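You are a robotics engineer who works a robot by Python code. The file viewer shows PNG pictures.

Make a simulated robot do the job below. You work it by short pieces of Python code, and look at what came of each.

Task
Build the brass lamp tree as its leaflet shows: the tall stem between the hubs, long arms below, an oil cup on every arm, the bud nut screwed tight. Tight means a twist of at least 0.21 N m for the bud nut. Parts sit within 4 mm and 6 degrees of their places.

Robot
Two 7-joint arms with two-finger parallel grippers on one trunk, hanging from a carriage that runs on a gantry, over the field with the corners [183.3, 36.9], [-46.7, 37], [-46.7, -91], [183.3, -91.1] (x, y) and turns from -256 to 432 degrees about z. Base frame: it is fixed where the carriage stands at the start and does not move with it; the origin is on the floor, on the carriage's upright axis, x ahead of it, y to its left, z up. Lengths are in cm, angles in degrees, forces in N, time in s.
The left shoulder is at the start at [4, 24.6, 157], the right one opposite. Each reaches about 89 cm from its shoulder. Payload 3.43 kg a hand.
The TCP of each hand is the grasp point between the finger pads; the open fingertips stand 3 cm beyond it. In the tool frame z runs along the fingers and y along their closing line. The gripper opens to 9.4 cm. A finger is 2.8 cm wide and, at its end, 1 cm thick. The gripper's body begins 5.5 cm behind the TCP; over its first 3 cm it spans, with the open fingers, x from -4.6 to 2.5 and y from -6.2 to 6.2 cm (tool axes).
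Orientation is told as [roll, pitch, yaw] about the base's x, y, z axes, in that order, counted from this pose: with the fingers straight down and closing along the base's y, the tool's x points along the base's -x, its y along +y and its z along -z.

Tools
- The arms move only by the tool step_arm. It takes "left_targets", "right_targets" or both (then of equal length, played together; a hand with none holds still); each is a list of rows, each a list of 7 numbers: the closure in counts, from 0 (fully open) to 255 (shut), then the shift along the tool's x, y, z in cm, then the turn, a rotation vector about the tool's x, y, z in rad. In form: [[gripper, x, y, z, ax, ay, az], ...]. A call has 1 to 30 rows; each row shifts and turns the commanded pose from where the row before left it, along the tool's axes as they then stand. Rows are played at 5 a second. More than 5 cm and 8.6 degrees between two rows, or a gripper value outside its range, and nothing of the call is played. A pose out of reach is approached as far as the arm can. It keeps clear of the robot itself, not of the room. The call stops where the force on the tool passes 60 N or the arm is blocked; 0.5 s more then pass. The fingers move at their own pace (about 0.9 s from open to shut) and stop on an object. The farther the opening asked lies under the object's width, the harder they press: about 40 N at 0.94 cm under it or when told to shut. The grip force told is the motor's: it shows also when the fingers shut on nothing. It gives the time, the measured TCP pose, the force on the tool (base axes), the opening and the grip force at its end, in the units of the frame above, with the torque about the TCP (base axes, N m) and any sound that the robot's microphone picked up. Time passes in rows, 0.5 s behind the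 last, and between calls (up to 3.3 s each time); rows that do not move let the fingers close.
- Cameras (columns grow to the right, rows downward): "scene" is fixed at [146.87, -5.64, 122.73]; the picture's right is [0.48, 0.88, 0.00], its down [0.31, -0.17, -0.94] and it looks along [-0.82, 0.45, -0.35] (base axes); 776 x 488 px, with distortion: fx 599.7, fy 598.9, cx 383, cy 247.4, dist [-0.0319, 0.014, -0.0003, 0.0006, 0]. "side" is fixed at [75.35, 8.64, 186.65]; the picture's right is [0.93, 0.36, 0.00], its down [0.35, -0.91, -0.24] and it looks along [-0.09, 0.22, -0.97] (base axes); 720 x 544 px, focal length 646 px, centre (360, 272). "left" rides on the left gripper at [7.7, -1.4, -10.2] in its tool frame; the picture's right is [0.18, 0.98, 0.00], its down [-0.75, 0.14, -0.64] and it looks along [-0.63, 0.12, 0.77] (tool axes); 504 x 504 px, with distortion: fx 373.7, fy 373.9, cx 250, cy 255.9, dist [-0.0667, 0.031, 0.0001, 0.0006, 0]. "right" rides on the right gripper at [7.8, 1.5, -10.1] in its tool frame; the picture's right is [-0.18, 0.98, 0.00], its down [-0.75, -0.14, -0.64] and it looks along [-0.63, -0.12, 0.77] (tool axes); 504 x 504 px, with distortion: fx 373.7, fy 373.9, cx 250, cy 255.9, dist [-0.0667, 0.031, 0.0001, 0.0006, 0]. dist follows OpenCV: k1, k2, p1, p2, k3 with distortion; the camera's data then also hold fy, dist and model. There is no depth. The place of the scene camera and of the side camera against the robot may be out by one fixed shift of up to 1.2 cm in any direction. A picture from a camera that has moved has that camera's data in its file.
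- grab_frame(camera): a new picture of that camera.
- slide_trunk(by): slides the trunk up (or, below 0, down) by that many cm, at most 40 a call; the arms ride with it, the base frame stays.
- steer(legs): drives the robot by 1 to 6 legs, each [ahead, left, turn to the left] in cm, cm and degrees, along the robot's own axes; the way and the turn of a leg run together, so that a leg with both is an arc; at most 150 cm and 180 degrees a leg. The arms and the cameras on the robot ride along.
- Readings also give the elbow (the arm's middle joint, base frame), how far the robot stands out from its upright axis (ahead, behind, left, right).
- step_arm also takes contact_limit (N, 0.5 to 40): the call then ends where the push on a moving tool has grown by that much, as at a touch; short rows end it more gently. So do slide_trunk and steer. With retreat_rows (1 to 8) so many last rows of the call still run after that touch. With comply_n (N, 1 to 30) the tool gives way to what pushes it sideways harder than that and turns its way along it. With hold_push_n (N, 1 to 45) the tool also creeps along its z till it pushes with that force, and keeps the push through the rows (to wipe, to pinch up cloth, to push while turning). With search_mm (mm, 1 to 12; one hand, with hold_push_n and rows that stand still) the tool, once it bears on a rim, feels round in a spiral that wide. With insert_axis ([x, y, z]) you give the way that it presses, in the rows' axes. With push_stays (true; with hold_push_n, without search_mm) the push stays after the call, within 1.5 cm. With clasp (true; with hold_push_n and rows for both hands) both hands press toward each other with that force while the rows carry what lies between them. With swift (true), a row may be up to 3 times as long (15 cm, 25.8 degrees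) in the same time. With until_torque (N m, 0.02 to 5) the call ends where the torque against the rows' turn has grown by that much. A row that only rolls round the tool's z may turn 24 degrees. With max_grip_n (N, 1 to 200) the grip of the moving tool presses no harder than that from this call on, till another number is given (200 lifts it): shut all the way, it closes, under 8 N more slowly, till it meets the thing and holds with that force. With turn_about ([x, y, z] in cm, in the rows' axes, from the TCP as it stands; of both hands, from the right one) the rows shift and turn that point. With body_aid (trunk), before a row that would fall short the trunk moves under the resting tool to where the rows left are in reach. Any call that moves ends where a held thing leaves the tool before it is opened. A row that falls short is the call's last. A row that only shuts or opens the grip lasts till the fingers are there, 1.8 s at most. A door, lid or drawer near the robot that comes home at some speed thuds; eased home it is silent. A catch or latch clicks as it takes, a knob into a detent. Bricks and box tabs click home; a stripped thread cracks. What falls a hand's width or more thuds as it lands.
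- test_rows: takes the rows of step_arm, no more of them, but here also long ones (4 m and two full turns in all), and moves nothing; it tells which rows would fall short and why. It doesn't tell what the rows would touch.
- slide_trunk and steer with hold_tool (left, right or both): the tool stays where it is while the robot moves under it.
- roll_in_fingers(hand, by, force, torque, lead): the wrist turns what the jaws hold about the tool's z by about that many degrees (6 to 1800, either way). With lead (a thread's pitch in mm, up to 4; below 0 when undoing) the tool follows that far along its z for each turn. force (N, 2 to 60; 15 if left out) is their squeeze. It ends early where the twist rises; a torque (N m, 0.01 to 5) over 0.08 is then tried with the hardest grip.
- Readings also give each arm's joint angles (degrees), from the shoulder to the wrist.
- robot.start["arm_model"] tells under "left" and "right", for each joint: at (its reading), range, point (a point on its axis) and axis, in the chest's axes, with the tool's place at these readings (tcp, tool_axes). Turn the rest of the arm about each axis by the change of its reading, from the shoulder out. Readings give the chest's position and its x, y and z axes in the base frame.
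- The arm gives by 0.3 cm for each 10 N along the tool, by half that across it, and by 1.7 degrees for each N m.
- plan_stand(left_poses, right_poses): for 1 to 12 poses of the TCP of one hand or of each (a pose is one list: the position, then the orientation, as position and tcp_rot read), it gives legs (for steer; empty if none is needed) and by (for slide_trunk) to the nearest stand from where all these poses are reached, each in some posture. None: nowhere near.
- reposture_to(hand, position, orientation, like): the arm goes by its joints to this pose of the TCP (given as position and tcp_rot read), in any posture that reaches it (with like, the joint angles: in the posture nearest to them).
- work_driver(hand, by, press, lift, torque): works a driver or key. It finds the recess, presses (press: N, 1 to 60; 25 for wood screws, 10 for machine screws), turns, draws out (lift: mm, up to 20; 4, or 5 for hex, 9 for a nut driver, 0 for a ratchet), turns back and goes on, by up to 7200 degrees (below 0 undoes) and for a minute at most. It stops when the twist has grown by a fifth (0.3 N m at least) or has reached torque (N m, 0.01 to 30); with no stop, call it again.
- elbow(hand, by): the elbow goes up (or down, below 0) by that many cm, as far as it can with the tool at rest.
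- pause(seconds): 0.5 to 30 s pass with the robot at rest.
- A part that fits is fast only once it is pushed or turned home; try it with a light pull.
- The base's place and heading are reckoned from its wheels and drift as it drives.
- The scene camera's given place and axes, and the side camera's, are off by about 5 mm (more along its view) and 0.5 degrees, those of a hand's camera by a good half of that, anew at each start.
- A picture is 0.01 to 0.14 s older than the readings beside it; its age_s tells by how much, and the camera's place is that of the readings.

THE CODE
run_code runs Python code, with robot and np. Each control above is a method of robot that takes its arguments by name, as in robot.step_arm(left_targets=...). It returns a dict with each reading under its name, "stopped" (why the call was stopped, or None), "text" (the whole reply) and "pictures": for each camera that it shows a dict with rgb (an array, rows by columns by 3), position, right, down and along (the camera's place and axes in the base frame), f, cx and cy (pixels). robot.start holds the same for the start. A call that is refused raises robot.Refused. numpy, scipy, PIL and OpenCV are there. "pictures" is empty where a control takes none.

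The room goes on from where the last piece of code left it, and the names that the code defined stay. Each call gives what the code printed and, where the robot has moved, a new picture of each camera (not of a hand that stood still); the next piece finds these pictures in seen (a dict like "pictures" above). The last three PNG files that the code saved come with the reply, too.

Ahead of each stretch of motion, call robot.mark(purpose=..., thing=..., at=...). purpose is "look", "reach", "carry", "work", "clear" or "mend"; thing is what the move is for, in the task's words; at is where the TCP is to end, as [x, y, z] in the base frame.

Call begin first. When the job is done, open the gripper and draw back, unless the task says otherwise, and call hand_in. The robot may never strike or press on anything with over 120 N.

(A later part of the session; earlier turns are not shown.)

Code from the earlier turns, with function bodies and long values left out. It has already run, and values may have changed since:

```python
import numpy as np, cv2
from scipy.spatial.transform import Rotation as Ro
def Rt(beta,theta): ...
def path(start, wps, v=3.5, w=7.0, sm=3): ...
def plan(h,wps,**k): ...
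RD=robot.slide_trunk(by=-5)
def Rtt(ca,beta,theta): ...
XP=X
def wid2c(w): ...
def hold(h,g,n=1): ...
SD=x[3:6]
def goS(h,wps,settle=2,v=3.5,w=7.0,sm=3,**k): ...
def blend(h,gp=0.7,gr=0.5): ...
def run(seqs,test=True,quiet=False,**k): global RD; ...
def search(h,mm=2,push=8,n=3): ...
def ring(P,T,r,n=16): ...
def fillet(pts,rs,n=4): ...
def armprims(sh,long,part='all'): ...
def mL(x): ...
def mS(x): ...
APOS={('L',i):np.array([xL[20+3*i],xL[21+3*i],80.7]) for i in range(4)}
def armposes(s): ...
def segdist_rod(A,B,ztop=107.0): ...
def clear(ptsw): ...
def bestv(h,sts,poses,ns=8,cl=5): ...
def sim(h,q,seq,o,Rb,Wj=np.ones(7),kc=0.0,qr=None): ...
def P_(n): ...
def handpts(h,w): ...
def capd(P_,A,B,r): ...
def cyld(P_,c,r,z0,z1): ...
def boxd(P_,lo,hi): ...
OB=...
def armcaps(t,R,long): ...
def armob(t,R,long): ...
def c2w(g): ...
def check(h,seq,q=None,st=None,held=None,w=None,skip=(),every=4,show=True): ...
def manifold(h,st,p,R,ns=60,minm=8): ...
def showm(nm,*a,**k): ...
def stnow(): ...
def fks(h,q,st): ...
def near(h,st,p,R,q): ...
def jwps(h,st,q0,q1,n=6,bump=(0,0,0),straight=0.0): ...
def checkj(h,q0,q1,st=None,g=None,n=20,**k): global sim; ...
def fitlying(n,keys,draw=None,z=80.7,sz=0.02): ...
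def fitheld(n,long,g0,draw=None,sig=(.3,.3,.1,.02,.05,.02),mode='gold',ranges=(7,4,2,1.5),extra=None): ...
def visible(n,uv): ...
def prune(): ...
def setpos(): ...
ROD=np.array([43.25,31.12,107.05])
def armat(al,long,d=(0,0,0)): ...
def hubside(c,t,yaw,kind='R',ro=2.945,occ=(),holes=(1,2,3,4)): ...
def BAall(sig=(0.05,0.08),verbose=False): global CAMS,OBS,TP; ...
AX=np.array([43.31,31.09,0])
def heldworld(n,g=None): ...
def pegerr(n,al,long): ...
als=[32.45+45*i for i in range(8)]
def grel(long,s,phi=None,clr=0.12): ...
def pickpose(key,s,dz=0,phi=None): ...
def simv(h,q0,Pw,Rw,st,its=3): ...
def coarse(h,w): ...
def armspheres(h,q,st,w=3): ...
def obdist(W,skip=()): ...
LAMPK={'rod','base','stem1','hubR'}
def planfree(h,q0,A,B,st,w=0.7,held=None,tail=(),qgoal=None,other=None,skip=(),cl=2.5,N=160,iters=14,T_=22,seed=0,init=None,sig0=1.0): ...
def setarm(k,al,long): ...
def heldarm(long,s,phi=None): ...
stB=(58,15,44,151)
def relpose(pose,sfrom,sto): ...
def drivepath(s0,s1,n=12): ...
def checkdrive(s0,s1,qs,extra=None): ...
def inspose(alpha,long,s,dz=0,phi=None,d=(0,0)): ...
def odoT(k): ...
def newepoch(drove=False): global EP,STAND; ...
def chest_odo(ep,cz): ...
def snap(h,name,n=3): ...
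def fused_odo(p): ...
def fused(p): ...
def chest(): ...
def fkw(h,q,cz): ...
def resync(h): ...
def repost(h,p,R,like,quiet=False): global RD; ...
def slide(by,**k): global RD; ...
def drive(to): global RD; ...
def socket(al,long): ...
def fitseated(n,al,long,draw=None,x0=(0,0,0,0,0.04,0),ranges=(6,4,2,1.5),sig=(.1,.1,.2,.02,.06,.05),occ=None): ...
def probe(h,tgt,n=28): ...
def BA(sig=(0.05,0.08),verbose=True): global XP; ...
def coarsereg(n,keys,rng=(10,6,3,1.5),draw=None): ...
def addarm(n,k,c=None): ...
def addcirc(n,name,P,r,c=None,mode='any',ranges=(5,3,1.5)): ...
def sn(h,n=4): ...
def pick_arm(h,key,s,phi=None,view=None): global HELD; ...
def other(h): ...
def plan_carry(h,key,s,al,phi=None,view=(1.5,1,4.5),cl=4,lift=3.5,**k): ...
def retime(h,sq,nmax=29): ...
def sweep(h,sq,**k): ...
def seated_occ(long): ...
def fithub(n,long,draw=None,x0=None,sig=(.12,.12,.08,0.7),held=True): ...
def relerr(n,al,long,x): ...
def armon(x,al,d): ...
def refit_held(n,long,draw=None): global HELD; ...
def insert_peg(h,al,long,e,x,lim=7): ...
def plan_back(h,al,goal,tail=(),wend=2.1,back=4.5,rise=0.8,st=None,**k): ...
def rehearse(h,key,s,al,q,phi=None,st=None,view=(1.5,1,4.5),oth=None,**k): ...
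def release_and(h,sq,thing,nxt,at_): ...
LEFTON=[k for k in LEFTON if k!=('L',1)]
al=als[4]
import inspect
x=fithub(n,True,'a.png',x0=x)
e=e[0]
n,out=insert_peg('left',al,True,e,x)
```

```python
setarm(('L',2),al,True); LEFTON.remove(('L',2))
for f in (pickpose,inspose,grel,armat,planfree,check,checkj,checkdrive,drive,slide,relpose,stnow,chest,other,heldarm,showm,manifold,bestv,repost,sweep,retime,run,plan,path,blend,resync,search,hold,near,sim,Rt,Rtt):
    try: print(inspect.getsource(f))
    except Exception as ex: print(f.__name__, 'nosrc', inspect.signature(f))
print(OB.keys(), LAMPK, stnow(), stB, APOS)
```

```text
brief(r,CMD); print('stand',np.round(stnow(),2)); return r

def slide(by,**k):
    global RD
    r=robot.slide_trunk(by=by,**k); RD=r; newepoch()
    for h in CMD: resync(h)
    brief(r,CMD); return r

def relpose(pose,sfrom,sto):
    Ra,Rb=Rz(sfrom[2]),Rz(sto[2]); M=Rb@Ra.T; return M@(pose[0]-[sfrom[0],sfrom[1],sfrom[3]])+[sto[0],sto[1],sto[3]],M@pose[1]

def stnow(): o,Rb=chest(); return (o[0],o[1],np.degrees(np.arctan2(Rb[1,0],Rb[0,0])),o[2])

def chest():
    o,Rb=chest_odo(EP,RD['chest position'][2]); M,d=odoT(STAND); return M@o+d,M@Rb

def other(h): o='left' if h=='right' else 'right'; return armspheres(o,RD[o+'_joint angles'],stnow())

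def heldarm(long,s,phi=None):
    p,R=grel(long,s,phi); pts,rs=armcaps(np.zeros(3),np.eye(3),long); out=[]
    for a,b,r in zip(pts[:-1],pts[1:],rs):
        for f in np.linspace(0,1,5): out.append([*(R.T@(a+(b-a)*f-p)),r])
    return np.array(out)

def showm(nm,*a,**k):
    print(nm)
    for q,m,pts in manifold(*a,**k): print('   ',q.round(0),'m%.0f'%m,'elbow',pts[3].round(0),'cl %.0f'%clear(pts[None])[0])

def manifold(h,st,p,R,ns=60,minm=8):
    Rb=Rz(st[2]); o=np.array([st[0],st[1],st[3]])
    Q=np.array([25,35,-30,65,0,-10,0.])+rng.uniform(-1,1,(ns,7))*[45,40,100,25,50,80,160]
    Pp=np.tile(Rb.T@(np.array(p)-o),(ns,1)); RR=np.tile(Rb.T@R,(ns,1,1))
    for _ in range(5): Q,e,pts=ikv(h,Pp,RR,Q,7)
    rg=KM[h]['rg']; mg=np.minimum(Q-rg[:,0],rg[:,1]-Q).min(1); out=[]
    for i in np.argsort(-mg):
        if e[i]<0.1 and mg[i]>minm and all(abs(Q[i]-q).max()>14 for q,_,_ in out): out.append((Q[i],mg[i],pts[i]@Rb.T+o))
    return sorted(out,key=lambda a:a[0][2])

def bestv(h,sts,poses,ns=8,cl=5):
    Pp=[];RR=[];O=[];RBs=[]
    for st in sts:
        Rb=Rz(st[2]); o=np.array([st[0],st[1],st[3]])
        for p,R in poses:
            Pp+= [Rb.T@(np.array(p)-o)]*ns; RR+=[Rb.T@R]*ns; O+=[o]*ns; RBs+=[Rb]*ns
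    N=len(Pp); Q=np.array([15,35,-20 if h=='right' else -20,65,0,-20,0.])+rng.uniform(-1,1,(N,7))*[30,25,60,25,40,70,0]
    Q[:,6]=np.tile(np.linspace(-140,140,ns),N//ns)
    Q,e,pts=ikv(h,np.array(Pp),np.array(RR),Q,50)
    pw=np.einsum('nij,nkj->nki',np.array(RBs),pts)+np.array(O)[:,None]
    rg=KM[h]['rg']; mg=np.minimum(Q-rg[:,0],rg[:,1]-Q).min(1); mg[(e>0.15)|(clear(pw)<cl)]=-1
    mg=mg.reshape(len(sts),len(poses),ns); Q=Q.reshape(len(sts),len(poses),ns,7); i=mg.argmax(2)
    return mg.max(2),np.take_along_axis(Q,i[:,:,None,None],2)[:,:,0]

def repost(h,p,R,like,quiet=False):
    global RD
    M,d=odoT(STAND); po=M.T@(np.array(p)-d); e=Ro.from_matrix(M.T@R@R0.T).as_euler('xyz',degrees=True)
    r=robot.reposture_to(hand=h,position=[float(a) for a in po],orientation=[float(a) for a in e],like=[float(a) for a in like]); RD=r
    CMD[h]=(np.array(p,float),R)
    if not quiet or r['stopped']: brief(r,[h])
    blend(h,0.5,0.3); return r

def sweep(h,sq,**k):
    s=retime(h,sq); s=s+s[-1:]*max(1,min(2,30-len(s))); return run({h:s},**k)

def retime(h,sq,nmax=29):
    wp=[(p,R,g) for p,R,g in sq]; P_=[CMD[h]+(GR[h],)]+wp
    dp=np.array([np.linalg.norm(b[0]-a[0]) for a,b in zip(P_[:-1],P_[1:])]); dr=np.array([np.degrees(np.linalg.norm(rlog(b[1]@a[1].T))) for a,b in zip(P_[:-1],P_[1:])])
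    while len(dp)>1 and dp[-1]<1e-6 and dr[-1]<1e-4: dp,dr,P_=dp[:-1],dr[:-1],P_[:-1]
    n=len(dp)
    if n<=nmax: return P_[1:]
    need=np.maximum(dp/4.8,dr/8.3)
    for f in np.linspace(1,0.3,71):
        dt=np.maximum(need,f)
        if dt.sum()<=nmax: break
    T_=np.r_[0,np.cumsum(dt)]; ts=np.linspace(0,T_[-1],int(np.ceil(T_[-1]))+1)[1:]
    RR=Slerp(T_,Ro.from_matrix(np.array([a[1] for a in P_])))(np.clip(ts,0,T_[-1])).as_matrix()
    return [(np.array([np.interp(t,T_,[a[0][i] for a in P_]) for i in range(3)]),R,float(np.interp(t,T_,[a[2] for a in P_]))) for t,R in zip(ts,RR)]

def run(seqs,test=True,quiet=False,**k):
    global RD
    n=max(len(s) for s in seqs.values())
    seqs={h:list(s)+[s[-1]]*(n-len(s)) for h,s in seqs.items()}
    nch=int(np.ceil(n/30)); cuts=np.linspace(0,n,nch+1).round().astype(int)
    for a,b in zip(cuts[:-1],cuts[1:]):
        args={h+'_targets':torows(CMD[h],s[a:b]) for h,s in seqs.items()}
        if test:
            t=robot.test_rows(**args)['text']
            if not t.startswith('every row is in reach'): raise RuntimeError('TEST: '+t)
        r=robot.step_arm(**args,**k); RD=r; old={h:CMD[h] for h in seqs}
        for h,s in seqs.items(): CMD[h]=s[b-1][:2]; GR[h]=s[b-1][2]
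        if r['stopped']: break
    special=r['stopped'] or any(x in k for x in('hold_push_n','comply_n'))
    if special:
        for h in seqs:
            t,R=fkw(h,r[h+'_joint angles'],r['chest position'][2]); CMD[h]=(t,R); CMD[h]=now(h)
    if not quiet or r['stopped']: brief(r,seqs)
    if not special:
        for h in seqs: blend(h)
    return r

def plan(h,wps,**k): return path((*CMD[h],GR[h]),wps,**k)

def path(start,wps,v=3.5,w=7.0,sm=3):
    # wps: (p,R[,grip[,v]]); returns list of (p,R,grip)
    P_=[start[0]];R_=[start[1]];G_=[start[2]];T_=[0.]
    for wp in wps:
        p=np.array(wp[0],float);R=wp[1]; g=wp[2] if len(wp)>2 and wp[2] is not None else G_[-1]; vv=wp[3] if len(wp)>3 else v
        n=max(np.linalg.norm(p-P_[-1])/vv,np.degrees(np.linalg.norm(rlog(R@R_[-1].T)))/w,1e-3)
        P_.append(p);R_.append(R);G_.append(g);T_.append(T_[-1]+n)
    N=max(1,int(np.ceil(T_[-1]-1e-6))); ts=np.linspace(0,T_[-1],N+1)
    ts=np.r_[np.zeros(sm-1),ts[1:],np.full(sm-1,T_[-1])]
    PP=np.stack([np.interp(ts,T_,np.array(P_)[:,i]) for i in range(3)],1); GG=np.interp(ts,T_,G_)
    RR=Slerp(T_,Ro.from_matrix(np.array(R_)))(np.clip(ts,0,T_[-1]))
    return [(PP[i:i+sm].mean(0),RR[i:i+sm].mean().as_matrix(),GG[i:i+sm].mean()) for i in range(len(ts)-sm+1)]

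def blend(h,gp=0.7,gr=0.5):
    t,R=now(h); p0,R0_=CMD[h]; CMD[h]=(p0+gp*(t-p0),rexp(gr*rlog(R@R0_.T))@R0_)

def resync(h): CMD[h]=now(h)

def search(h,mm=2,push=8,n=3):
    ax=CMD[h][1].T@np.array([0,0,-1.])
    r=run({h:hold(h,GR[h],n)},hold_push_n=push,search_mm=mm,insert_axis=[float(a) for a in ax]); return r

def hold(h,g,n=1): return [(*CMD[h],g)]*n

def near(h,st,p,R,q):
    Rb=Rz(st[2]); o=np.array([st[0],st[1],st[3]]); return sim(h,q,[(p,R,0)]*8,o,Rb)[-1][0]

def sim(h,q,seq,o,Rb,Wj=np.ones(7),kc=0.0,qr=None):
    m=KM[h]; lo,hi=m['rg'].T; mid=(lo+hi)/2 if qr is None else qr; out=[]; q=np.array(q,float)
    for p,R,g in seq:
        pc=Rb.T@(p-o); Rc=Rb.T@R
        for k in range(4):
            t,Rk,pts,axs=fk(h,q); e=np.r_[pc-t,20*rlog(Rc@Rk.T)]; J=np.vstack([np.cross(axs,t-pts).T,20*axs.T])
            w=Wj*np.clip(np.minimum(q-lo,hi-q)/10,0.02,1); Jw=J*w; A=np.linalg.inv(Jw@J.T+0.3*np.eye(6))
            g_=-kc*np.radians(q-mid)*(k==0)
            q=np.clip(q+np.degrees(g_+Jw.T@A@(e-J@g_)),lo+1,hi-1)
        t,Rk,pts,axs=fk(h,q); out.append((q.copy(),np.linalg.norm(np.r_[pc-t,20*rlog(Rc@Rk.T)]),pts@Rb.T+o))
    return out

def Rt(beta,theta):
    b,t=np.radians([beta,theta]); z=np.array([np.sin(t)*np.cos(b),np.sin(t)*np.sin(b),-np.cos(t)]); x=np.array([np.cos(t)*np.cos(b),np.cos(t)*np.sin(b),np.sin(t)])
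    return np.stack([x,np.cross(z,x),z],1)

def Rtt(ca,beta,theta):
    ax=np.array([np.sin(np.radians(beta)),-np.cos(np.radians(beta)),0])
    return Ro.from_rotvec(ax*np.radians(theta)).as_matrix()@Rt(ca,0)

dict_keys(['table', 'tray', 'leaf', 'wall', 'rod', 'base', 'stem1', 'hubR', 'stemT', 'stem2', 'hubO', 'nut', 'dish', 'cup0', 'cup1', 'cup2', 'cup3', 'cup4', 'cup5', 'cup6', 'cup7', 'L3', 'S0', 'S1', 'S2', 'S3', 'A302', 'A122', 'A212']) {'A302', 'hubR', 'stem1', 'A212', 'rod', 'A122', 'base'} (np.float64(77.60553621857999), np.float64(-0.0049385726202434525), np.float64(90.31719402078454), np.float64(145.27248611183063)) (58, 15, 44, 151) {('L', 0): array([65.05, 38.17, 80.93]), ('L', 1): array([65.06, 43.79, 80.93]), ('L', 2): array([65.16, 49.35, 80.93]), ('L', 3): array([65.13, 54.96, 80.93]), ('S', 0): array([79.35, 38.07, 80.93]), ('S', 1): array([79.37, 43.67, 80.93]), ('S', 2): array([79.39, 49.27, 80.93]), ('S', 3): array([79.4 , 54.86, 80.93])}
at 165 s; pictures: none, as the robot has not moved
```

```python
stC=stnow()
for st in (stB,(68,14,76,151),(62,19,44,151),(62,14,50,151)):
    print('==',st)
    for s in (1,-1):
        showm('ins s%d'%s,'left',st,*inspose(als[0],True,s,0,6))
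        showm('pick s%d'%s,'left',st,*pickpose(('L',3),s,0,6))
print('== C')
for s in (1,-1): showm('pick s%d'%s,'left',stC,*pickpose(('L',3),s,0,6))
```

```text
88.] m33 elbow [ 37.  55. 124.] cl 18
pick s-1
    [  53.   25. -112.   69.  -48.  -16.  118.] m35 elbow [ 53.  61. 131.] cl 31
    [ 44.  28. -96.  68. -53. -24. 108.] m31 elbow [ 50.  60. 128.] cl 29
    [ 36.  28. -80.  67. -57. -32.  99.] m27 elbow [ 48.  58. 126.] cl 27
    [ 26.  27. -61.  66. -60. -43.  87.] m24 elbow [ 46.  55. 123.] cl 23
    [ 16.  22. -42.  66. -59. -55.  74.] m25 elbow [ 44.  51. 121.] cl 18
    [ 10.  18. -29.  67. -54. -64.  59.] m30 elbow [ 43.  48. 119.] cl 14
    [  5.  13. -20.  70. -46. -70.  45.] m36 elbow [ 43.  44. 118.] cl 11
    [ -0.   8. -13.  73. -29. -75.  23.] m31 elbow [ 43.  40. 117.] cl 7
    [ -3.   4. -10.  75. -14. -77.   8.] m27 elbow [ 43.  38. 117.] cl 6
    [ -4.  -0.  -9.  75.   6. -77. -13.] m23 elbow [ 45.  36. 117.] cl 5
    [ -0. -12.  -1.  70.  45. -70. -58.] m11 elbow [ 51.  33. 118.] cl 7
== (68, 14, 76, 151)
ins s1
    [  33.   24. -136.   29.   28.  105.  -27.] m10 elbow [ 37.  42. 123.] cl 11
pick s1
    [  56.    1. -123.   51.  -50.   -7.  -81.] m24 elbow [ 54.  50. 131.] cl 25
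    [  50.    5. -105.   48.  -56.  -19.  -94.] m28 elbow [ 51.  48. 128.] cl 22
    [  38.    7.  -76.   47.  -58.  -40. -115.] m26 elbow [ 49.  45. 125.] cl 17
    [  29.    7.  -57.   49.  -54.  -55. -131.] m30 elbow [ 48.  42. 122.] cl 13
    [  22.    5.  -44.   53.  -45.  -65. -147.] m25 elbow [ 48.  38. 120.] cl 9
    [  8.  -5. -27.  60.  10. -75. 149.] m18 elbow [ 51.  30. 118.] cl 7
    [  8. -10. -23.  57.  29. -72. 128.] m13 elbow [ 54.  29. 119.] cl 9
ins s-1
pick s-1
    [  56.    2. -122.   51.  -51.   -8.   98.] m25 elbow [ 53.  50. 131.] cl 25
    [  49.    5. -104.   48.  -56.  -20.   85.] m28 elbow [ 51.  48. 128.] cl 22
    [ 36.   7. -72.  47. -58. -44.  62.] m26 elbow [ 49.  44. 124.] cl 16
    [ 28.   7. -55.  50. -53. -56.  47.] m30 elbow [ 48.  41. 122.] cl 12
    [ 21.   5. -43.  53. -45. -65.  32.] m28 elbow [ 48.  38. 120.] cl 9
    [ 16.   3. -36.  56. -34. -70.  18.] m26 elbow [ 48.  36. 119.] cl 7
    [ 11.   0. -30.  60. -14. -74.  -5.] m23 elbow [ 49.  32. 118.] cl 6
    [  9.  -3. -28.  60.   2. -75. -22.] m20 elbow [ 50.  31. 118.] cl 6
    [  8.  -7. -26.  59.  17. -74. -39.] m16 elbow [ 52.  30. 118.] cl 8
== (62, 19, 44, 151)
ins s1
    [  12.   39. -123.   49.   56.   80.  -17.] m24 elbow [ 37.  56. 123.] cl 18
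    [  15.   41. -123.   55.   40.   79.  -32.] m24 elbow [ 37.  58. 124.] cl 18
    [  16.   44. -119.   59.   20.   79.  -48.] m28 elbow [ 37.  59. 125.] cl 18
    [   5.   34. -116.   38.   72.   86.   -0.] m12 elbow [ 37.  52. 121.] cl 17
    [  16.   44. -116.   61.    5.   79.  -60.] m31 elbow [ 37.  59. 125.] cl 18
    [  16.   44. -110.   60.  -12.   79.  -73.] m36 elbow [ 37.  59. 125.] cl 18
    [  15.   43. -105.   57.  -32.   79.  -90.] m36 elbow [ 38.  59. 125.] cl 18
    [  14.   39. -101.   51.  -51.   80. -106.] m33 elbow [ 39.  57. 123.] cl 18
pick s1
    [  56.   27. -124.   80.  -41.  -19.  -53.] m23 elbow [ 57.  66. 132.] cl 32
    [  46.   31. -106.   79.  -48.  -26.  -63.] m36 elbow [ 53.  65. 129.] cl 32
    [ 36.  33. -90.  78. -53. -33. -72.] m31 elbow [ 50.  63. 127.] cl 31
    [ 23.  32. -68.  77. -57. -43. -85.] m27 elbow [ 46.  60. 124.] cl 27
    [ 14.  29. -52.  76. -59. -51. -95.] m25 elbow [ 44.  56. 122.] cl 23
    [   6.   24.  -37.   77.  -57.  -60. -108.] m27 elbow [ 43.  52. 120.] cl 18
    [  -5.   15.  -20.   80.  -44.  -71. -134.] m38 elbow [ 42.  45. 118.] cl 12
    [ -10.    9.  -13.   82.  -26.  -75. -157.] m15 elbow [ 43.  41. 117.] cl 8
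    [-12.  -3.  -9.  83.  23. -76. 150.] m20 elbow [ 46.  35. 117.] cl 5
    [-11.  -8.  -6.  81.  37. -73. 134.] m15 elbow [ 49.  34. 118.] cl 6
    [ -9. -15.   0.  79.  49. -68. 116.] m8 elbow [ 52.  32. 118.] cl 8
ins s-1
    [  16.   44. -118.   60.   16.   79.  129.] m29 elbow [ 37.  59. 125.] cl 18
    [  16.   44. -112.   61.   -8.   79.  110.] m35 elbow [ 37.  59. 125.] cl 18
    [  15.   31. -105.   38.  -72.   86.   52.] m12 elbow [ 43.  55. 121.] cl 18
    [  14.   42. -104.   56.  -36.   79.   87.] m36 elbow [ 38.  58. 124.] cl 18
    [  14.   39. -101.   51.  -51.   80.   74.] m33 elbow [ 39.  57. 123.] cl 18
pick s-1
    [  48.   31. -110.   79.  -47.  -24.  119.] m37 elbow [ 54.  65. 130.] cl 32
    [ 34.  33. -86.  78. -54. -35. 106.] m30 elbow [ 49.  63. 126.] cl 30
    [ 19.  31. -61.  77. -58. -47.  91.] m26 elbow [ 45.  58. 123.] cl 25
    [  2.  22. -31.  77. -55. -63.  65.] m29 elbow [ 43.  50. 119.] cl 16
    [ -4.  16. -20.  79. -45. -70.  47.] m39 elbow [ 42.  46. 118.] cl 12
    [ -8.  11. -15.  81. -33. -74.  32.] m34 elbow [ 42.  43. 118.] cl 9
    [-11.   7. -12.  83. -16. -76.  12.] m30 elbow [ 43.  39. 117.] cl 7
    [-13.   3. -11.  84.   0. -77.  -6.] m26 elbow [ 44.  37. 117.] cl 6
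    [-13.  -1. -10.  83.  15. -76. -22.] m22 elbow [ 45.  36. 117.] cl 5
    [-12.  -5.  -8.  82.  29. -75. -37.] m18 elbow [ 47.  34. 117.] cl 5
    [-11. -10.  -5.  80.  41. -72. -52.] m13 elbow [ 50.  33. 118.] cl 6
== (62, 14, 50, 151)
ins s1
    [  25.   23. -132.   29.  -67.  106. -125.] m9 elbow [ 45.  49. 121.] cl 15
    [  24.   41. -123.   53.   20.   86.  -42.] m24 elbow [ 36.  53. 125.] cl 18
    [  26.   41. -120.   54.   -7.   86.  -65.] m27 elbow [ 37.  54. 126.] cl 18
    [  17.   38. -119.   44.   49.   91.  -16.] m24 elbow [ 36.  50. 123.] cl 16
    [  26.   33. -119.   42.  -52.   92. -106.] m23 elbow [ 41.  52. 123.] cl 18
    [  26.   40. -118.   53.  -22.   87.  -77.] m28 elbow [ 38.  54. 126.] cl 18
    [  26.   37. -117.   48.  -37.   88.  -91.] m27 elbow [ 39.  53. 125.] cl 18
pick s1
    [  59.   21. -126.   70.  -42.  -10.  -59.] m21 elbow [ 55.  60. 133.] cl 32
    [  52.   25. -111.   69.  -49.  -17.  -68.] m35 elbow [ 52.  59. 131.] cl 30
    [ 44.  27. -95.  67. -54. -25. -78.] m30 elbow [ 50.  58. 128.] cl 28
    [ 36.  28. -79.  66. -57. -33. -87.] m27 elbow [ 48.  56. 126.] cl 25
    [ 27.  26. -64.  66. -59. -42. -97.] m25 elbow [ 46.  53. 124.] cl 21
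    [  16.   22.  -42.   66.  -58.  -56. -113.] m26 elbow [ 45.  48. 121.] cl 16
    [   7.   16.  -25.   68.  -50.  -67. -133.] m34 elbow [ 44.  43. 119.] cl 10
    [   3.   12.  -18.   71.  -40.  -72. -148.] m24 elbow [ 44.  40. 118.] cl 8
    [ -3.  -5.  -8.  73.  27. -75. 140.] m18 elbow [ 49.  32. 117.] cl 5
    [ -1.  -9.  -4.  71.  40. -72. 124.] m14 elbow [ 52.  31. 118.] cl 7
ins s-1
    [  21.   40. -122.   49.   36.   88.  152.] m20 elbow [ 36.  52. 125.] cl 17
    [  26.   41. -120.   54.   -6.   86.  116.] m27 elbow [ 37.  54. 126.] cl 18
    [  26.   31. -120.   39.  -56.   94.   70.] m21 elbow [ 42.  52. 123.] cl 18
    [  26.   40. -118.   52.  -22.   87.  102.] m28 elbow [ 38.  54. 125.] cl 18
    [  26.   37. -117.   48.  -38.   88.   88.] m27 elbow [ 39.  53. 125.] cl 18
pick s-1
    [  57.   23. -121.   70.  -45.  -12.  118.] m26 elbow [ 54.  60. 132.] cl 31
    [  50.   26. -106.   68.  -50.  -19.  108.] m34 elbow [ 52.  59. 130.] cl 29
    [ 40.  28. -88.  67. -56. -29.  98.] m28 elbow [ 49.  57. 127.] cl 26
    [ 31.  27. -70.  66. -59. -39.  87.] m25 elbow [ 47.  54. 124.] cl 23
    [ 22.  25. -54.  65. -60. -48.  76.] m24 elbow [ 45.  51. 122.] cl 19
    [ 13.  20. -35.  66. -56. -60.  61.] m28 elbow [ 44.  47. 120.] cl 14
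    [  6.  14. -22.  69. -47. -69.  42.] m37 elbow [ 44.  42. 118.] cl 9
    [  1.   9. -15.  72. -32. -74.  22.] m32 elbow [ 44.  38. 117.] cl 6
    [ -2.   6. -12.  74. -18. -76.   7.] m29 elbow [ 45.  36. 117.] cl 5
    [ -3.   2. -11.  75.  -1. -77. -11.] m25 elbow [ 46.  34. 117.] cl 4
    [ -3.  -3.  -9.  74.  22. -76. -35.] m20 elbow [ 48.  32. 117.] cl 5
== C
pick s1
    [ 39.  -9. -26.  24. -15. -68. 156.] m14 elbow [ 59.  27. 121.] cl 15
    [ 37. -11. -21.  27.   1. -70. 140.] m12 elbow [ 61.  26. 121.] cl 16
pick s-1
    [ 42.  -9. -28.  21. -21. -65. -17.] m14 elbow [ 59.  28. 122.] cl 16
    [ 37. -10. -23.  27.  -7. -69. -33.] m13 elbow [ 60.  26. 121.] cl 16
    [ 36. -13. -18.  26.   8. -69. -48.] m10 elbow [ 61.  26. 121.] cl 17
at 165 s; pictures: none, as the robot has not moved
```

```python
print({k:np.round(v,2) for k,v in XP.items()} if isinstance(XP,dict) else XP)
print(SD, ROD if 'ROD' in globals() else None)
def stempose(P,beta,th=50):
    R=Rt(beta,th); return np.array(P)-R@[0,0,1.9],R
B2=(62,19,44,151)
sts=[(x_,y_,h_,z_) for x_ in(56,59,62,65) for y_ in(13,16,19,22) for h_ in(38,44,50,56) for z_ in (145,151)]
PL=[pickpose(('L',3),-1,0,6),inspose(als[0],True,-1,0,6),inspose(als[0],True,-1,5.5,6),pickpose(('S',0),-1),pickpose(('S',1),-1),inspose(als[1],False,-1),inspose(als[1],False,-1,5)]
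PR=[stempose([98.3,53.4,83.8],90),stempose([*AX[:2],93.6],167),stempose([*AX[:2],111.5],167),stempose([102.75,44.85,81.5],90),stempose([104.3,53.4,82.6],90)]
mL,_=bestv('left',sts,PL); mR,_=bestv('right',sts,PR)
sc=np.minimum(mL.min(1),mR.min(1))
for i in np.argsort(-sc)[:12]: print(sts[i],mL[i].round(0),mR[i].round(0))
```

```text
{'H0': array([45.17, 32.24, 90.24]), 'H1': array([42.16, 32.91, 90.24]), 'H2': array([41.49, 29.9 , 90.23]), 'H3': array([44.5 , 29.24, 90.23]), 'L0b': array([65.03, 37.52, 80.87]), 'L0c': array([74.51, 36.39, 81.03]), 'L0k': array([72.04, 38.85, 81.02]), 'L1b': array([65.09, 43.12, 80.99]), 'L1blk': array([65.09, 37.46, 81.39]), 'L1c': array([74.53, 42.  , 80.99]), 'L1k': array([72.06, 44.45, 80.99]), 'L1pin': array([74.49, 35.14, 80.92]), 'L2c': array([74.55, 47.6 , 80.98]), 'L2k': array([72.07, 50.05, 80.99]), 'L2pin': array([74.55, 40.72, 80.96]), 'L3c': array([74.57, 53.19, 80.99]), 'L3k': array([72.06, 55.67, 80.94]), 'L3pin': array([74.53, 46.36, 80.88]), 'L4blk': array([65.08, 54.26, 81.49]), 'L4pin': array([74.56, 51.94, 80.94]), 'S0c': array([85.28, 36.27, 81.01]), 'S0k': array([83.69, 38.77, 80.98]), 'S1b': array([79.3 , 43.04, 80.93]), 'S1blk': array([79.3 , 37.41, 81.5 ]), 'S1c': array([85.3 , 41.88, 81.  ]), 'S1k': array([83.68, 44.39, 80.98]), 'S1pin': array([85.26, 35.07, 80.96]), 'S2b': array([79.39, 48.62, 81.01]), 'S2c': array([85.29, 47.51, 80.95]), 'S2k': array([83.76, 49.96, 81.05]), 'S2pin': array([85.25, 40.69, 80.94]), 'S3b': array([79.4 , 54.23, 80.98]), 'S3c': array([85.35, 53.08, 81.04]), 'S3k': array([83.74, 55.59, 80.98]), 'S3pin': array([85.31, 46.27, 80.97]), 'S4blk': array([79.35, 54.13, 81.5 ]), 'S4pin': array([85.33, 51.88, 80.97]), 'cup1': array([66.36, 28.43, 82.98]), 'dishboss': array([93.77, 36.1 , 81.13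]), 'dishrim': array([93.82, 36.07, 81.7 ]), 'dot': array([82.31, 61.65, 84.33]), 'hO1': array([101.25,  46.41,  82.34]), 'hO2': array([104.39,  46.38,  82.35]), 'hO3': array([104.38,  43.27,  82.37]), 'hO4': array([101.25,  43.29,  82.33]), 'hR+x': array([96.08, 46.65, 82.31]), 'hR+y': array([93.55, 48.48, 82.31]), 'hR-x': array([91.71, 45.96, 82.29]), 'hR-y': array([94.24, 44.12, 82.31]), 'hubO': array([102.8 ,  44.85,  82.34]), 'hubR': array([93.89, 46.31, 82.29]), 'junc': array([74.28, 59.8 , 81.03]), 'lcorn': array([90.36, 59.68, 81.19]), 'rodbase': array([43.12, 31.24, 82.77]), 'rodtop': array([ 43.15,  31.13, 106.97]), 'stem1': array([92.32, 53.42, 85.33]), 'stem2': array([104.35,  53.36,  85.36]), 'stemT': array([98.34, 53.38, 88.35]), 'L2b': array([65.12, 48.72, 80.99]), 'L3b': array([65.14, 54.28, 81.  ]), 'S0b': array([79.34, 37.42, 80.98]), 'c0': array([66.23, 28.52, 83.03]), 'c1': array([71.63, 28.5 , 83.05]), 'c2': array([77.05, 28.48, 83.03]), 'c3': array([82.45, 28.45, 83.05]), 'c4': array([87.75, 28.33, 83.24])}
[1.2  0.61 1.26] [ 43.25  31.12 107.05]
(65, 19, 50, 151) [32. 33. 40. 21. 20. 27. 27.] [45. 21. 22. 49. 44.]
(65, 22, 50, 151) [36. 37. 40. 19. 21. 29. 22.] [47. 25. 24. 48. 46.]
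(65, 19, 44, 151) [38. 34. 43. 23. 25. 25. 19.] [39. 21. 20. 46. 37.]
(59, 22, 38, 151) [36. 43. 50. 19. 19. 23. 19.] [38. 26. 23. 46. 28.]
(62, 19, 44, 151) [35. 36. 44. 19. 23. 29. 21.] [39. 22. 24. 40. 36.]
(62, 13, 50, 151) [36. 27. 34. 18. 19. 28. 27.] [35. 19. 21. 46. 25.]
(65, 16, 56, 151) [37. 22. 28. 18. 19. 27. 31.] [46. 19. 22. 50. 46.]
(65, 16, 50, 151) [35. 29. 35. 21. 20. 25. 26.] [40. 17. 19. 49. 39.]
(62, 16, 44, 151) [38. 32. 41. 22. 18. 28. 17.] [34. 19. 21. 44. 25.]
(65, 22, 44, 145) [22. 45. 50. 19. 20. 17. 19.] [46. 26. 18. 45. 49.]
(65, 19, 56, 151) [30. 26. 33. 17. 18. 29. 33.] [47. 21. 24. 50. 50.]
(65, 22, 44, 151) [39. 38. 43. 22. 23. 26. 17.] [44. 25. 23. 47. 42.]
at 165 s; pictures: none, as the robot has not moved
```

```python
B2=(65,20,48,151)
def sm2(nm,h,st,pose,minm=16):
    L=manifold(h,st,*pose,minm=minm); print(nm, ' | '.join('%s m%.0f'%(q.round(0).astype(int).tolist(),m) for q,m,_ in L[::max(1,len(L)//4)]))
sm2('pickL3','left',B2,pickpose(('L',3),-1,0,6)); sm2('ins32','left',B2,inspose(als[0],True,-1,0,6))
for s in (1,-1):
    sm2('L pickS0 %d'%s,'left',B2,pickpose(('S',0),s)); sm2('L ins77 %d'%s,'left',B2,inspose(als[1],False,s))
    sm2('R pickS0 %d'%s,'right',B2,pickpose(('S',0),s)); sm2('R pickS3 %d'%s,'right',B2,pickpose(('S',3),s)); sm2('R ins257 %d'%s,'right',B2,inspose(als[5],False,s));sm2('R ins347 %d'%s,'right',B2,inspose(als[7],False,s))
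    sm2('L ins167 %d'%s,'left',B2,inspose(als[3],False,s)); sm2('L ins347 %d'%s,'left',B2,inspose(als[7],False,s))
sm2('pick stemT','right',B2,stempose([98.3,53.4,83.8],90))
for b in (150,167,185): sm2('rod %d'%b,'right',B2,stempose([*AX[:2],93.6],b)); sm2('rodtop %d'%b,'right',B2,stempose([*AX[:2],111.5],b))
```

```text
pickL3 [58, 25, -129, 82, -39, -19, 128] m18 | [19, 32, -64, 79, -57, -47, 90] m27 | [-6, 17, -22, 81, -45, -70, 46] m39 | [-14, 4, -13, 85, -1, -76, -6] m27
ins32 [17, 41, -127, 55, 36, 80, 144] m20 | [19, 44, -122, 60, 8, 80, 122] m25 | [19, 44, -116, 59, -12, 80, 105] m31 | [18, 43, -112, 57, -27, 80, 93] m35 | [17, 39, -108, 52, -46, 81, 77] m34 | [16, 35, -108, 45, -60, 83, 63] m24
L pickS0 1 [43, -1, -105, 57, -62, -21, -41] m22 | [31, 1, -80, 54, -67, -41, -57] m17 | [23, 1, -65, 54, -67, -54, -68] m17 | [15, 0, -51, 56, -62, -66, -82] m22 | [4, -3, -37, 64, -40, -79, -112] m20 | [-2, -5, -36, 68, -14, -83, -138] m18
L ins77 1 [-33, 53, -65, 70, 45, 89, -20] m26 | [-34, 56, -63, 73, 29, 88, -34] m27 | [-24, 53, -60, 66, -58, 91, -109] m24 | [-32, 56, -55, 73, -27, 88, -80] m27
R pickS0 1 [56, -1, -131, 68, -44, -4, -7] m16 | [39, 7, -97, 63, -60, -25, -31] m24 | [20, 7, -62, 61, -66, -52, -55] m18 | [5, 1, -37, 65, -54, -72, -84] m24 | [-6, -5, -29, 73, -13, -81, -129] m18
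R pickS3 1 
R ins257 1 [12, 6, -127, 72, 25, 36, 70] m20 | [6, 10, -112, 73, 6, 38, 56] m33 | [-2, 12, -95, 73, -16, 37, 40] m35 | [-9, 11, -83, 71, -31, 34, 29] m34 | [-16, 8, -68, 67, -48, 28, 17] m31
R ins347 1 
L ins167 1 
L ins347 1 
L pickS0 -1 [53, -7, -128, 60, -52, -5, 155] m16 | [32, 1, -84, 54, -67, -38, 126] m17 | [12, -1, -46, 58, -59, -70, 92] m22 | [-3, -6, -36, 69, -7, -83, 34] m17
L ins77 -1 [-34, 56, -62, 74, 21, 88, 139] m27 | [-24, 54, -59, 67, -56, 90, 73] m25 | [-34, 57, -58, 75, 0, 88, 122] m27 | [-33, 57, -56, 74, -20, 88, 105] m27 | [-30, 56, -56, 71, -38, 89, 90] m26
R pickS0 -1 [38, 7, -96, 63, -60, -26, 149] m23 | [29, 8, -79, 62, -65, -38, 137] m19 | [15, 5, -53, 62, -64, -58, 118] m20 | [7, 3, -40, 64, -58, -69, 103] m26 | [-3, -3, -29, 71, -31, -80, 68] m20 | [-8, -7, -29, 73, 5, -81, 33] m16 | [-7, -5, -29, 73, -12, -81, 49] m18
R pickS3 -1 
R ins257 -1 [11, 7, -123, 72, 20, 37, -114] m24 | [5, 10, -112, 73, 5, 38, -125] m33 | [0, 12, -100, 73, -10, 38, -135] m35
R ins347 -1 
L ins167 -1 
L ins347 -1 
pick stemT [46, 16, -127, 60, 24, -16, -98] m20 | [37, 20, -106, 61, 17, -11, -115] m41 | [29, 21, -91, 62, 12, -9, -127] m44 | [22, 21, -76, 62, 6, -7, -139] m33 | [14, 17, -58, 62, -2, -7, -154] m18
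rod 150 [-22, 7, -73, 87, -10, -31, 151] m21 | [-33, 3, -59, 87, -15, -33, 137] m26
rodtop 150 [26, 0, -118, 116, -2, -57, -149] m23 | [-25, 10, -83, 116, 3, -57, 148] m24 | [-37, 7, -75, 116, 4, -57, 133] m28
rod 167 [27, -3, -122, 85, -11, -22, -153] m19 | [-21, 1, -63, 83, -33, -40, 147] m24 | [-31, -4, -50, 83, -34, -46, 132] m19
rodtop 167 [23, 0, -102, 113, -39, -46, -141] m23 | [-40, -3, -57, 113, -43, -70, 148] m20
rod 185 [-12, -6, -61, 73, -54, -45, 151] m17
rodtop 185 [21, -6, -91, 105, -64, -35, -144] m17
at 165 s; pictures: none, as the robot has not moved
```

```python
for B2 in ((61,20,43,151),(60,22,42,152)):
    print('==',B2)
    sm2('pickL3','left',B2,pickpose(('L',3),-1,0,6)); sm2('ins32','left',B2,inspose(als[0],True,-1,0,6))
    s=-1
    sm2('L pickS0 %d'%s,'left',B2,pickpose(('S',0),s));sm2('L pickS1 %d'%s,'left',B2,pickpose(('S',1),s)); sm2('L ins77 %d'%s,'left',B2,inspose(als[1],False,s)); sm2('L ins77+5 %d'%s,'left',B2,inspose(als[1],False,s,5))
    sm2('R pickS0 %d'%s,'right',B2,pickpose(('S',0),s)); sm2('R ins257 %d'%s,'right',B2,inspose(als[5],False,s))
    sm2('pick stemT','right',B2,stempose([98.3,53.4,83.8],90))
    for b in (155,167,180): sm2('rod %d'%b,'right',B2,stempose([*AX[:2],93.6],b)); sm2('rodtop %d'%b,'right',B2,stempose([*AX[:2],111.5],b))
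```

```text
== (61, 20, 43, 151)
pickL3 [49, 29, -111, 79, -47, -24, 121] m36 | [23, 32, -69, 77, -57, -44, 97] m27 | [0, 20, -29, 78, -52, -66, 62] m32 | [-11, 7, -14, 83, -19, -76, 17] m30 | [-13, -3, -10, 83, 25, -75, -30] m20
ins32 [15, 43, -119, 61, 22, 77, 133] m28 | [15, 44, -114, 62, 4, 77, 119] m33 | [14, 44, -109, 62, -10, 77, 108] m38 | [12, 42, -100, 57, -38, 77, 86] m38 | [11, 38, -96, 50, -58, 77, 69] m26
L pickS0 -1 [35, -1, -84, 48, -66, -34, 126] m18 | [21, -2, -54, 50, -63, -60, 103] m21 | [13, -4, -41, 54, -53, -72, 87] m19 | [7, -5, -35, 59, -39, -78, 69] m18 | [3, -7, -33, 62, -21, -81, 51] m16
L pickS1 -1 [50, -1, -112, 50, -58, -7, 141] m22 | [42, 1, -94, 47, -64, -21, 129] m20 | [37, 2, -80, 46, -66, -33, 120] m18 | [27, 1, -56, 46, -66, -53, 104] m18 | [20, 0, -42, 49, -60, -65, 91] m23 | [14, -2, -33, 54, -51, -74, 77] m21 | [6, -5, -27, 60, -28, -81, 51] m18
L ins77 -1 [-36, 52, -64, 74, 40, 84, 154] m18 | [-39, 54, -55, 78, 12, 84, 131] m27 | [-39, 53, -51, 78, -3, 84, 119] m27 | [-38, 51, -45, 75, -38, 84, 92] m28 | [-34, 49, -44, 70, -57, 84, 76] m27
L ins77+5 -1 [-45, 61, -55, 89, 22, 80, 137] m21
R pickS0 -1 [49, 2, -115, 60, -55, -10, 154] m18 | [35, 6, -84, 56, -65, -32, 134] m19 | [25, 5, -64, 55, -67, -48, 121] m17 | [16, 3, -46, 57, -63, -63, 106] m21 | [6, -1, -31, 62, -48, -76, 81] m22 | [1, -4, -28, 66, -33, -80, 64] m19 | [-1, -5, -27, 68, -18, -82, 49] m18
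R ins257 -1 [16, 11, -126, 77, 17, 38, -113] m21 | [7, 16, -106, 78, -9, 39, -131] m39 | [0, 17, -93, 77, -25, 37, -141] m31
pick stemT [45, 14, -121, 52, 18, -6, -102] m26 | [38, 16, -104, 53, 11, -3, -117] m39 | [32, 17, -88, 53, 5, -2, -130] m40 | [25, 16, -71, 53, -3, -2, -145] m27
rod 155 [27, 3, -126, 92, -1, -25, -154] m18 | [-29, 6, -55, 90, -30, -39, 141] m29 | [-42, -4, -39, 90, -33, -46, 121] m19
rodtop 155 [45, -4, -122, 121, -16, -48, -126] m19 | [-40, 6, -59, 120, -33, -65, 148] m24
rod 167 [33, -2, -126, 89, -12, -18, -150] m21
rodtop 167 [40, -1, -112, 118, -35, -37, -130] m22 | [19, 5, -95, 117, -50, -44, -144] m27 | [4, 6, -83, 116, -60, -49, -153] m19
rod 180 [35, -5, -122, 84, -26, -10, -155] m17 | [-14, -2, -57, 79, -59, -46, 152] m20
rodtop 180 [48, -7, -111, 114, -41, -23, -129] m16 | [32, -2, -99, 112, -56, -29, -137] m21
== (60, 22, 42, 152)
pickL3 [53, 24, -122, 78, -42, -20, 130] m25 | [24, 30, -72, 76, -55, -43, 99] m29 | [2, 21, -35, 77, -50, -63, 67] m34 | [-10, 9, -18, 81, -21, -74, 24] m32
ins32 [13, 40, -117, 59, 22, 75, 133] m30 | [12, 42, -109, 60, -3, 75, 113] m38 | [10, 41, -101, 58, -25, 75, 96] m40 | [9, 39, -97, 55, -40, 75, 84] m40 | [9, 35, -93, 48, -57, 76, 70] m27
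L pickS0 -1 [41, -7, -103, 44, -60, -18, 138] m16 | [25, -4, -63, 44, -61, -51, 109] m19 | [17, -5, -48, 48, -53, -65, 92] m18 | [11, -6, -40, 53, -42, -73, 77] m17
L pickS1 -1 [40, -2, -91, 42, -63, -23, 126] m21 | [33, -1, -72, 41, -64, -39, 114] m20 | [26, -1, -55, 43, -61, -54, 101] m22 | [16, -3, -38, 49, -51, -69, 81] m20 | [10, -5, -31, 54, -36, -76, 63] m18
L ins77 -1 [-36, 50, -62, 74, 28, 83, 142] m30 | [-38, 50, -56, 76, 8, 83, 126] m28 | [-38, 49, -49, 75, -20, 83, 104] m28 | [-32, 44, -46, 65, -66, 84, 65] m18 | [-36, 47, -45, 71, -44, 83, 85] m30
L ins77+5 -1 [-40, 58, -64, 87, 33, 78, 142] m26 | [-45, 58, -54, 89, 13, 79, 128] m21 | [-48, 57, -45, 89, -3, 79, 117] m18 | [-50, 49, -28, 83, -54, 76, 81] m16
R pickS0 -1 [44, 6, -106, 59, -57, -17, 145] m27 | [28, 8, -72, 56, -65, -42, 123] m19 | [9, 2, -37, 60, -56, -69, 91] m25 | [-3, -4, -27, 68, -17, -81, 46] m19
R ins257 -1 [14, 15, -122, 77, 10, 41, -119] m25 | [8, 18, -109, 77, -7, 41, -130] m38 | [-8, 17, -78, 73, -44, 34, -156] m16
pick stemT [41, 15, -115, 51, 17, -2, -108] m32 | [32, 18, -90, 52, 5, 1, -130] m41 | [25, 17, -74, 52, -2, 1, -143] m29 | [8, -4, -5, 48, -30, -14, 155] m17
rod 155 [28, 5, -129, 92, 2, -24, -155] m17 | [-37, 3, -44, 90, -34, -41, 130] m26
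rodtop 155 [45, -2, -127, 123, -10, -48, -131] m20 | [26, 10, -112, 123, -20, -50, -149] m21 | [-43, 9, -56, 122, -36, -63, 148] m22
rod 167 [31, 2, -126, 90, -12, -18, -155] m17 | [-27, 3, -49, 87, -46, -46, 139] m26
rodtop 167 [39, 2, -114, 120, -33, -38, -134] m24 | [24, 8, -101, 119, -44, -42, -144] m25
rod 180 [-20, -2, -50, 80, -61, -50, 144] m21
rodtop 180 [46, -3, -113, 116, -41, -24, -132] m20 | [32, 1, -101, 115, -54, -29, -140] m24
at 165 s; pictures: none, as the robot has not moved
```

```python
B2=(61,19,44,151); stC=stnow()
pre=pickpose(('L',3),-1,5.5,6)
qB=near('left',B2,*pickpose(('L',3),-1,20,6),[23,32,-69,90,-57,-44,97]); print(qB)
goal=relpose(pickpose(('L',3),-1,20,6),B2,stC); print(goal[0])
SB=[]
for sd in (0,1):
    sq,q=plan_back('left',als[4],goal,cl=4,iters=18,T_=28,qgoal=qB,seed=sd); SB.append((sq,q))
    st1=stC[:3]+(151,)
    checkdrive(st1,B2,{'left':q,'right':RD['right_joint angles']})
```

```text
[ 54.4   43.04 -87.52 112.98 -83.   -27.56 141.78]
[58.04 30.85 97.85]
 plan cost 77.5 clear 2.3 margin 14 [[50, 14, 99], [64, 8, 103], [80, 8, 100], [87, 14, 97], [81, 21, 98], [70, 27, 99], [60, 30, 98]]
 rows 31 min margin 14 (j1 row 6) max err 0.00 end q [  74.   40. -113.  115.  -67.  -20.  147.] elbow [ 33.  30. 137.] max dq 16
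   near: fing-hubR 2.3@0, fing-A302 3.1@3, body-A302 3.3@0
 drive left [ 8.  9. 11. 12. 14. 15. 16. 17. 17. 13. 10.  7.  5.] end tcp [ 69.8   54.46 103.58]
 drive right [28. 29. 29. 30. 31. 32. 32. 33. 34. 34. 35. 36. 36.] end tcp [104.1   29.95 105.7 ]
 plan cost 71.2 clear 2.2 margin 16 [[50, 13, 91], [60, 6, 90], [71, 6, 91], [80, 11, 94], [84, 18, 99], [78, 24, 101], [63, 29, 99]]
 rows 29 min margin 16 (j1 row 5) max err 0.00 end q [  76.   39. -116.  115.  -65.  -19.  147.] elbow [ 34.  31. 137.] max dq 11
   near: fing-hubR 1.7@0, fing-A302 2.0@3, cam-A302 2.4@0, body-A302 3.3@0, fing-stem1 3.9@0
 drive left [ 8.  9. 11. 12. 14. 15. 16. 17. 16. 13. 10.  7.  4.] end tcp [ 69.8   54.46 103.58]
 drive right [28. 29. 29. 30. 31. 32. 32. 33. 34. 34. 35. 36. 36.] end tcp [104.1   29.95 105.7 ]
at 165 s; pictures: none, as the robot has not moved
```

```python
pre=pickpose(('L',3),-1,5.5,6)
gB=(pre[0]+[0,-4,12],pre[1]); goal=relpose(gB,B2,stC); print(goal[0])
showm('goal','left',B2,*gB,minm=14)
SB=[]
for sd in (0,1,2):
    sq,q=plan_back('left',als[4],goal,cl=4,iters=18,T_=28,seed=sd); SB.append((sq,q))
    checkdrive(stC[:3]+(151,),B2,{'left':q})
    q2=check('left',path((*gB,wid2c(2.1)),[pre]),q,B2)
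```

```text
[60.93 28.09 95.35]
goal
    [  82.   28. -130.  115.  -54.  -19.  156.] m16 elbow [ 59.  71. 144.] cl 32
    [  66.   36. -109.  114.  -70.  -26.  149.] m14 elbow [ 53.  70. 138.] cl 32
 plan cost 66.7 clear 3.9 margin 11 [[44, 16, 90], [49, 13, 91], [56, 14, 95], [67, 18, 99], [75, 21, 99], [75, 24, 98], [64, 27, 96]]
 rows 29 min margin 11 (j6 row 28) max err 0.00 end q [ -18.    9.  -21.  118.   10. -104.   -3.] elbow [ 49.  -4. 112.] max dq 13
   near: fing-hubR 1.5@0, cam-A302 1.7@0, body-A302 3.2@0, fing-stem1 3.7@0, fing-A302 3.9@1, fing-rod 3.9@0
 drive left [11. 11. 11. 12. 11. 10.  9.  7.  6.  6.  6.  6.  7.] end tcp [ 69.8   50.46 101.08]
 rows 6 min margin 13 (j6 row 0) max err 0.00 end q [-14.   3. -13.  94.   8. -86. -11.] elbow [ 42.  37. 117.] max dq 6
   near: 
 plan cost 67.4 clear 4.1 margin 17 [[44, 14, 90], [54, 4, 89], [68, -2, 91], [77, 0, 94], [74, 8, 96], [67, 18, 96], [62, 26, 95]]
 rows 29 min margin 17 (j5 row 28) max err 0.00 end q [  69.   35. -113.  114.  -67.  -24.  150.] elbow [ 36.  31. 134.] max dq 17
   near: fing-hubR 1.6@0, cam-A302 1.8@0, body-A302 3.2@0, fing-stem1 3.8@0, fing-A302 3.9@1, fing-rod 3.9@0
 drive left [11. 11. 11. 12. 14. 15. 15. 16. 17. 14. 11.  9.  6.] end tcp [ 69.8   50.46 101.08]
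 rows 6 min margin 19 (j5 row 0) max err 0.00 end q [  59.   32. -118.   90.  -50.  -22.  130.] elbow [ 54.  68. 134.] max dq 6
   near: 
 plan cost 67.2 clear 2.8 margin 17 [[51, 9, 89], [62, 1, 85], [70, 5, 85], [74, 12, 88], [74, 17, 93], [71, 20, 97], [63, 26, 96]]
 rows 29 min margin 17 (j1 row 6) max err 0.00 end q [  73.   34. -118.  114.  -63.  -23.  152.] elbow [ 36.  32. 135.] max dq 21
   near: fing-hubR 1.6@0, cam-A302 1.8@0, fing-A302 3.0@4, body-A302 3.2@0, fing-stem1 3.7@0, fing-rod 3.9@0
 drive left [11. 11. 11. 12. 14. 15. 15. 16. 17. 14. 11.  8.  6.] end tcp [ 69.8   50.46 101.08]
 rows 6 min margin 22 (j7 row 0) max err 0.00 end q [  62.   30. -123.   91.  -48.  -20.  133.] elbow [ 56.  68. 135.] max dq 6
   near:
at 165 s; pictures: none, as the robot has not moved
```

```python
def lean(R,beta,th):
    ax=np.array([np.sin(np.radians(beta)),-np.cos(np.radians(beta)),0]); return Ro.from_rotvec(ax*np.radians(th)).as_matrix()@R
gB=(pre[0]+[0,-5,11],lean(pre[1],25,35)); goal=relpose(gB,B2,stC); print(goal[0],gB[1][:,2])
showm('goal','left',B2,*gB,minm=20)
SB=[]
for sd in (0,1):
    sq,q=plan_back('left',als[4],goal,cl=4,iters=18,T_=24,seed=sd,sig0=.8); SB.append((sq,q))
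    checkdrive(stC[:3]+(151,),B2,{'left':q})
    q2=check('left',path((*gB,wid2c(2.1)),[pre]),q,B2)
```

```text
[61.65 27.4  94.35] [ 0.44  0.2  -0.87]
goal
 plan cost 42.8 clear 3.0 margin 14 [[42, 22, 97], [48, 23, 102], [58, 25, 101], [64, 27, 99], [63, 28, 97], [62, 28, 95]]
 rows 27 min margin 15 (j1 row 8) max err 0.00 end q [-23.  41. -41. 125.   9. -56.  32.] elbow [ 32.  -4. 120.] max dq 10
   near: fing-hubR 1.5@0, cam-A302 1.6@0, body-A302 3.2@0, fing-stem1 3.7@0, fing-A302 3.9@2, fing-rod 3.9@0
 drive left [11. 10. 10. 10.  9.  8.  7.  7.  7.  9. 10. 12. 14.] end tcp [ 69.8   49.46 100.08]
 rows 7 min margin 20 (j4 row 0) max err 0.00 end q [ -7.   8.  -8.  89. -59. -83.  50.] elbow [ 43.  42. 117.] max dq 20
   near: 
 plan cost 42.2 clear 4.0 margin 16 [[45, 15, 89], [51, 12, 88], [58, 15, 90], [63, 20, 92], [64, 23, 93], [62, 26, 94]]
 rows 27 min margin 16 (j1 row 9) max err 0.00 end q [-18.  45. -46. 125.  10. -57.  37.] elbow [ 31.  -2. 120.] max dq 9
   near: fing-hubR 1.5@0, cam-A302 1.6@0, body-A302 3.2@0, fing-stem1 3.7@0, fing-A302 3.9@2, fing-rod 3.9@0
 drive left [11. 10. 10. 10.  8.  7.  7.  7.  8.  9. 11. 13. 14.] end tcp [ 69.8   49.46 100.08]
 rows 7 min margin 16 (j5 row 6) max err 0.00 end q [ -4.  11. -11.  87. -68. -80.  62.] elbow [ 43.  44. 117.] max dq 21
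   near:
at 165 s; pictures: none, as the robot has not moved
```

```python
q2=check('left',path((*gB,wid2c(2.1)),[pre]),SB[0][1],B2)
othB=armspheres('right',RD['right_joint angles'],B2)
for sd in (0,1): rehearse('left',('L',3),-1,als[0],q2,phi=6,st=B2,view=(1.2,0.8,5.5),oth=othB,cl=4,iters=20,T_=28,seed=sd,qgoal=np.array([14,44,-109,62,-10,77,108]))
print('from elbow-out')
rehearse('left',('L',3),-1,als[0],np.array([59,32,-118,90,-50,-22,130.]),phi=6,st=B2,view=(1.2,0.8,5.5),oth=othB,cl=4,iters=20,T_=28,seed=0,qgoal=np.array([14,44,-109,62,-10,77,108]))
```

```text
rows 7 min margin 20 (j4 row 0) max err 0.00 end q [ -7.   8.  -8.  89. -59. -83.  50.] elbow [ 43.  42. 117.] max dq 20
   near: 
 rows 8 min margin 26 (j5 row 0) max err 0.00 end q [ -6.  12. -13.  85. -54. -78.  51.] elbow [ 42.  44. 118.] max dq 4
   near: fing-tray 1.4@4, fing-table 1.7@4, fing-leaf 3.3@4
 plan cost 43.5 clear 2.3 margin 28 [[72, 49, 90], [72, 45, 93], [69, 43, 94], [65, 43, 96], [62, 41, 97], [57, 39, 98], [50, 38, 97]]
 rows 25 min margin 28 (j4 row 8) max err 0.00 end q [  16.   43. -107.   60.  -22.   78.  100.] elbow [ 37.  59. 125.] max dq 17
   near: held-hubR -1.3@24, held-stem1 0.6@24, held-rod 1.0@24, cam-A122 1.4@24, fing-hubR 1.8@24, held-A302 1.9@24, held-A122 1.9@24, body-A122 2.8@23, held-A212 3.2@24
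 rows 8 min margin 26 (j5 row 0) max err 0.00 end q [ -6.  12. -13.  85. -54. -78.  51.] elbow [ 42.  44. 118.] max dq 4
   near: fing-tray 1.4@4, fing-table 1.7@4, fing-leaf 3.3@4
 plan cost 42.7 clear 2.3 margin 30 [[70, 50, 90], [70, 46, 93], [68, 45, 93], [64, 45, 93], [60, 43, 95], [55, 41, 96], [50, 39, 96]]
 rows 25 min margin 30 (j4 row 7) max err 0.00 end q [  16.   43. -107.   59.  -23.   78.   99.] elbow [ 37.  59. 125.] max dq 17
   near: held-hubR -1.3@24, held-stem1 0.6@24, held-rod 1.0@24, cam-A122 1.4@24, fing-hubR 1.8@24, held-A302 1.9@24, held-A122 1.9@24, body-A122 2.8@23, held-A212 3.2@24
from elbow-out
 rows 8 min margin 28 (j3 row 4) max err 0.00 end q [  57.   30. -118.   86.  -48.  -21.  128.] elbow [ 55.  67. 133.] max dq 3
   near: fing-tray 1.4@4, fing-table 1.7@4, fing-leaf 3.3@4
 plan cost 24.7 clear 2.3 margin 29 [[68, 53, 88], [66, 50, 90], [63, 47, 90], [60, 44, 91], [58, 42, 93], [54, 40, 94], [49, 39, 96]]
 rows 18 min margin 29 (j3 row 0) max err 0.00 end q [  16.   44. -110.   61.  -11.   78.  108.] elbow [ 36.  59. 125.] max dq 8
   near: held-hubR -1.3@17, held-stem1 0.6@17, held-rod 1.0@17, cam-A122 1.4@17, fing-hubR 1.8@17, held-A302 1.9@17, held-A122 1.9@17, body-A122 2.8@16, held-A212 3.2@17
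at 165 s; pictures: none, as the robot has not moved
```

```python
sq=SB[0][0]
release_and('left',sq,'long arm','long arm',goal[0])
print(RD['stopped'])
if not RD['stopped']:
    checkdrive(stnow()[:3]+(151,),B2,{h:RD[h+'_joint angles'] for h in('left','right')})
```

```text
t 171.8 chest z 145.41
  left [61.71 27.41 94.46] err [0.06 0.02 0.11] [-0.13 -0.16 -0.01] F [0.25, -0.52, -0.4] T [0.03, 0.0, 0.01] w 2.52 0.0 
    q [-22.8, 41.1, -40.1, 125.1, 8.0, -56.4, 32.4] elb [32.25, -4.3, 119.63]
None
 drive left [11. 10. 10. 10.  9.  7.  7.  7.  8.  9. 10. 12. 14.] end tcp [ 69.87  49.46 100.06]
 drive right [28. 29. 29. 30. 31. 32. 32. 33. 34. 34. 35. 35. 36.] end tcp [104.05  29.98 105.63]
at 172 s; pictures: scene, left, side
```

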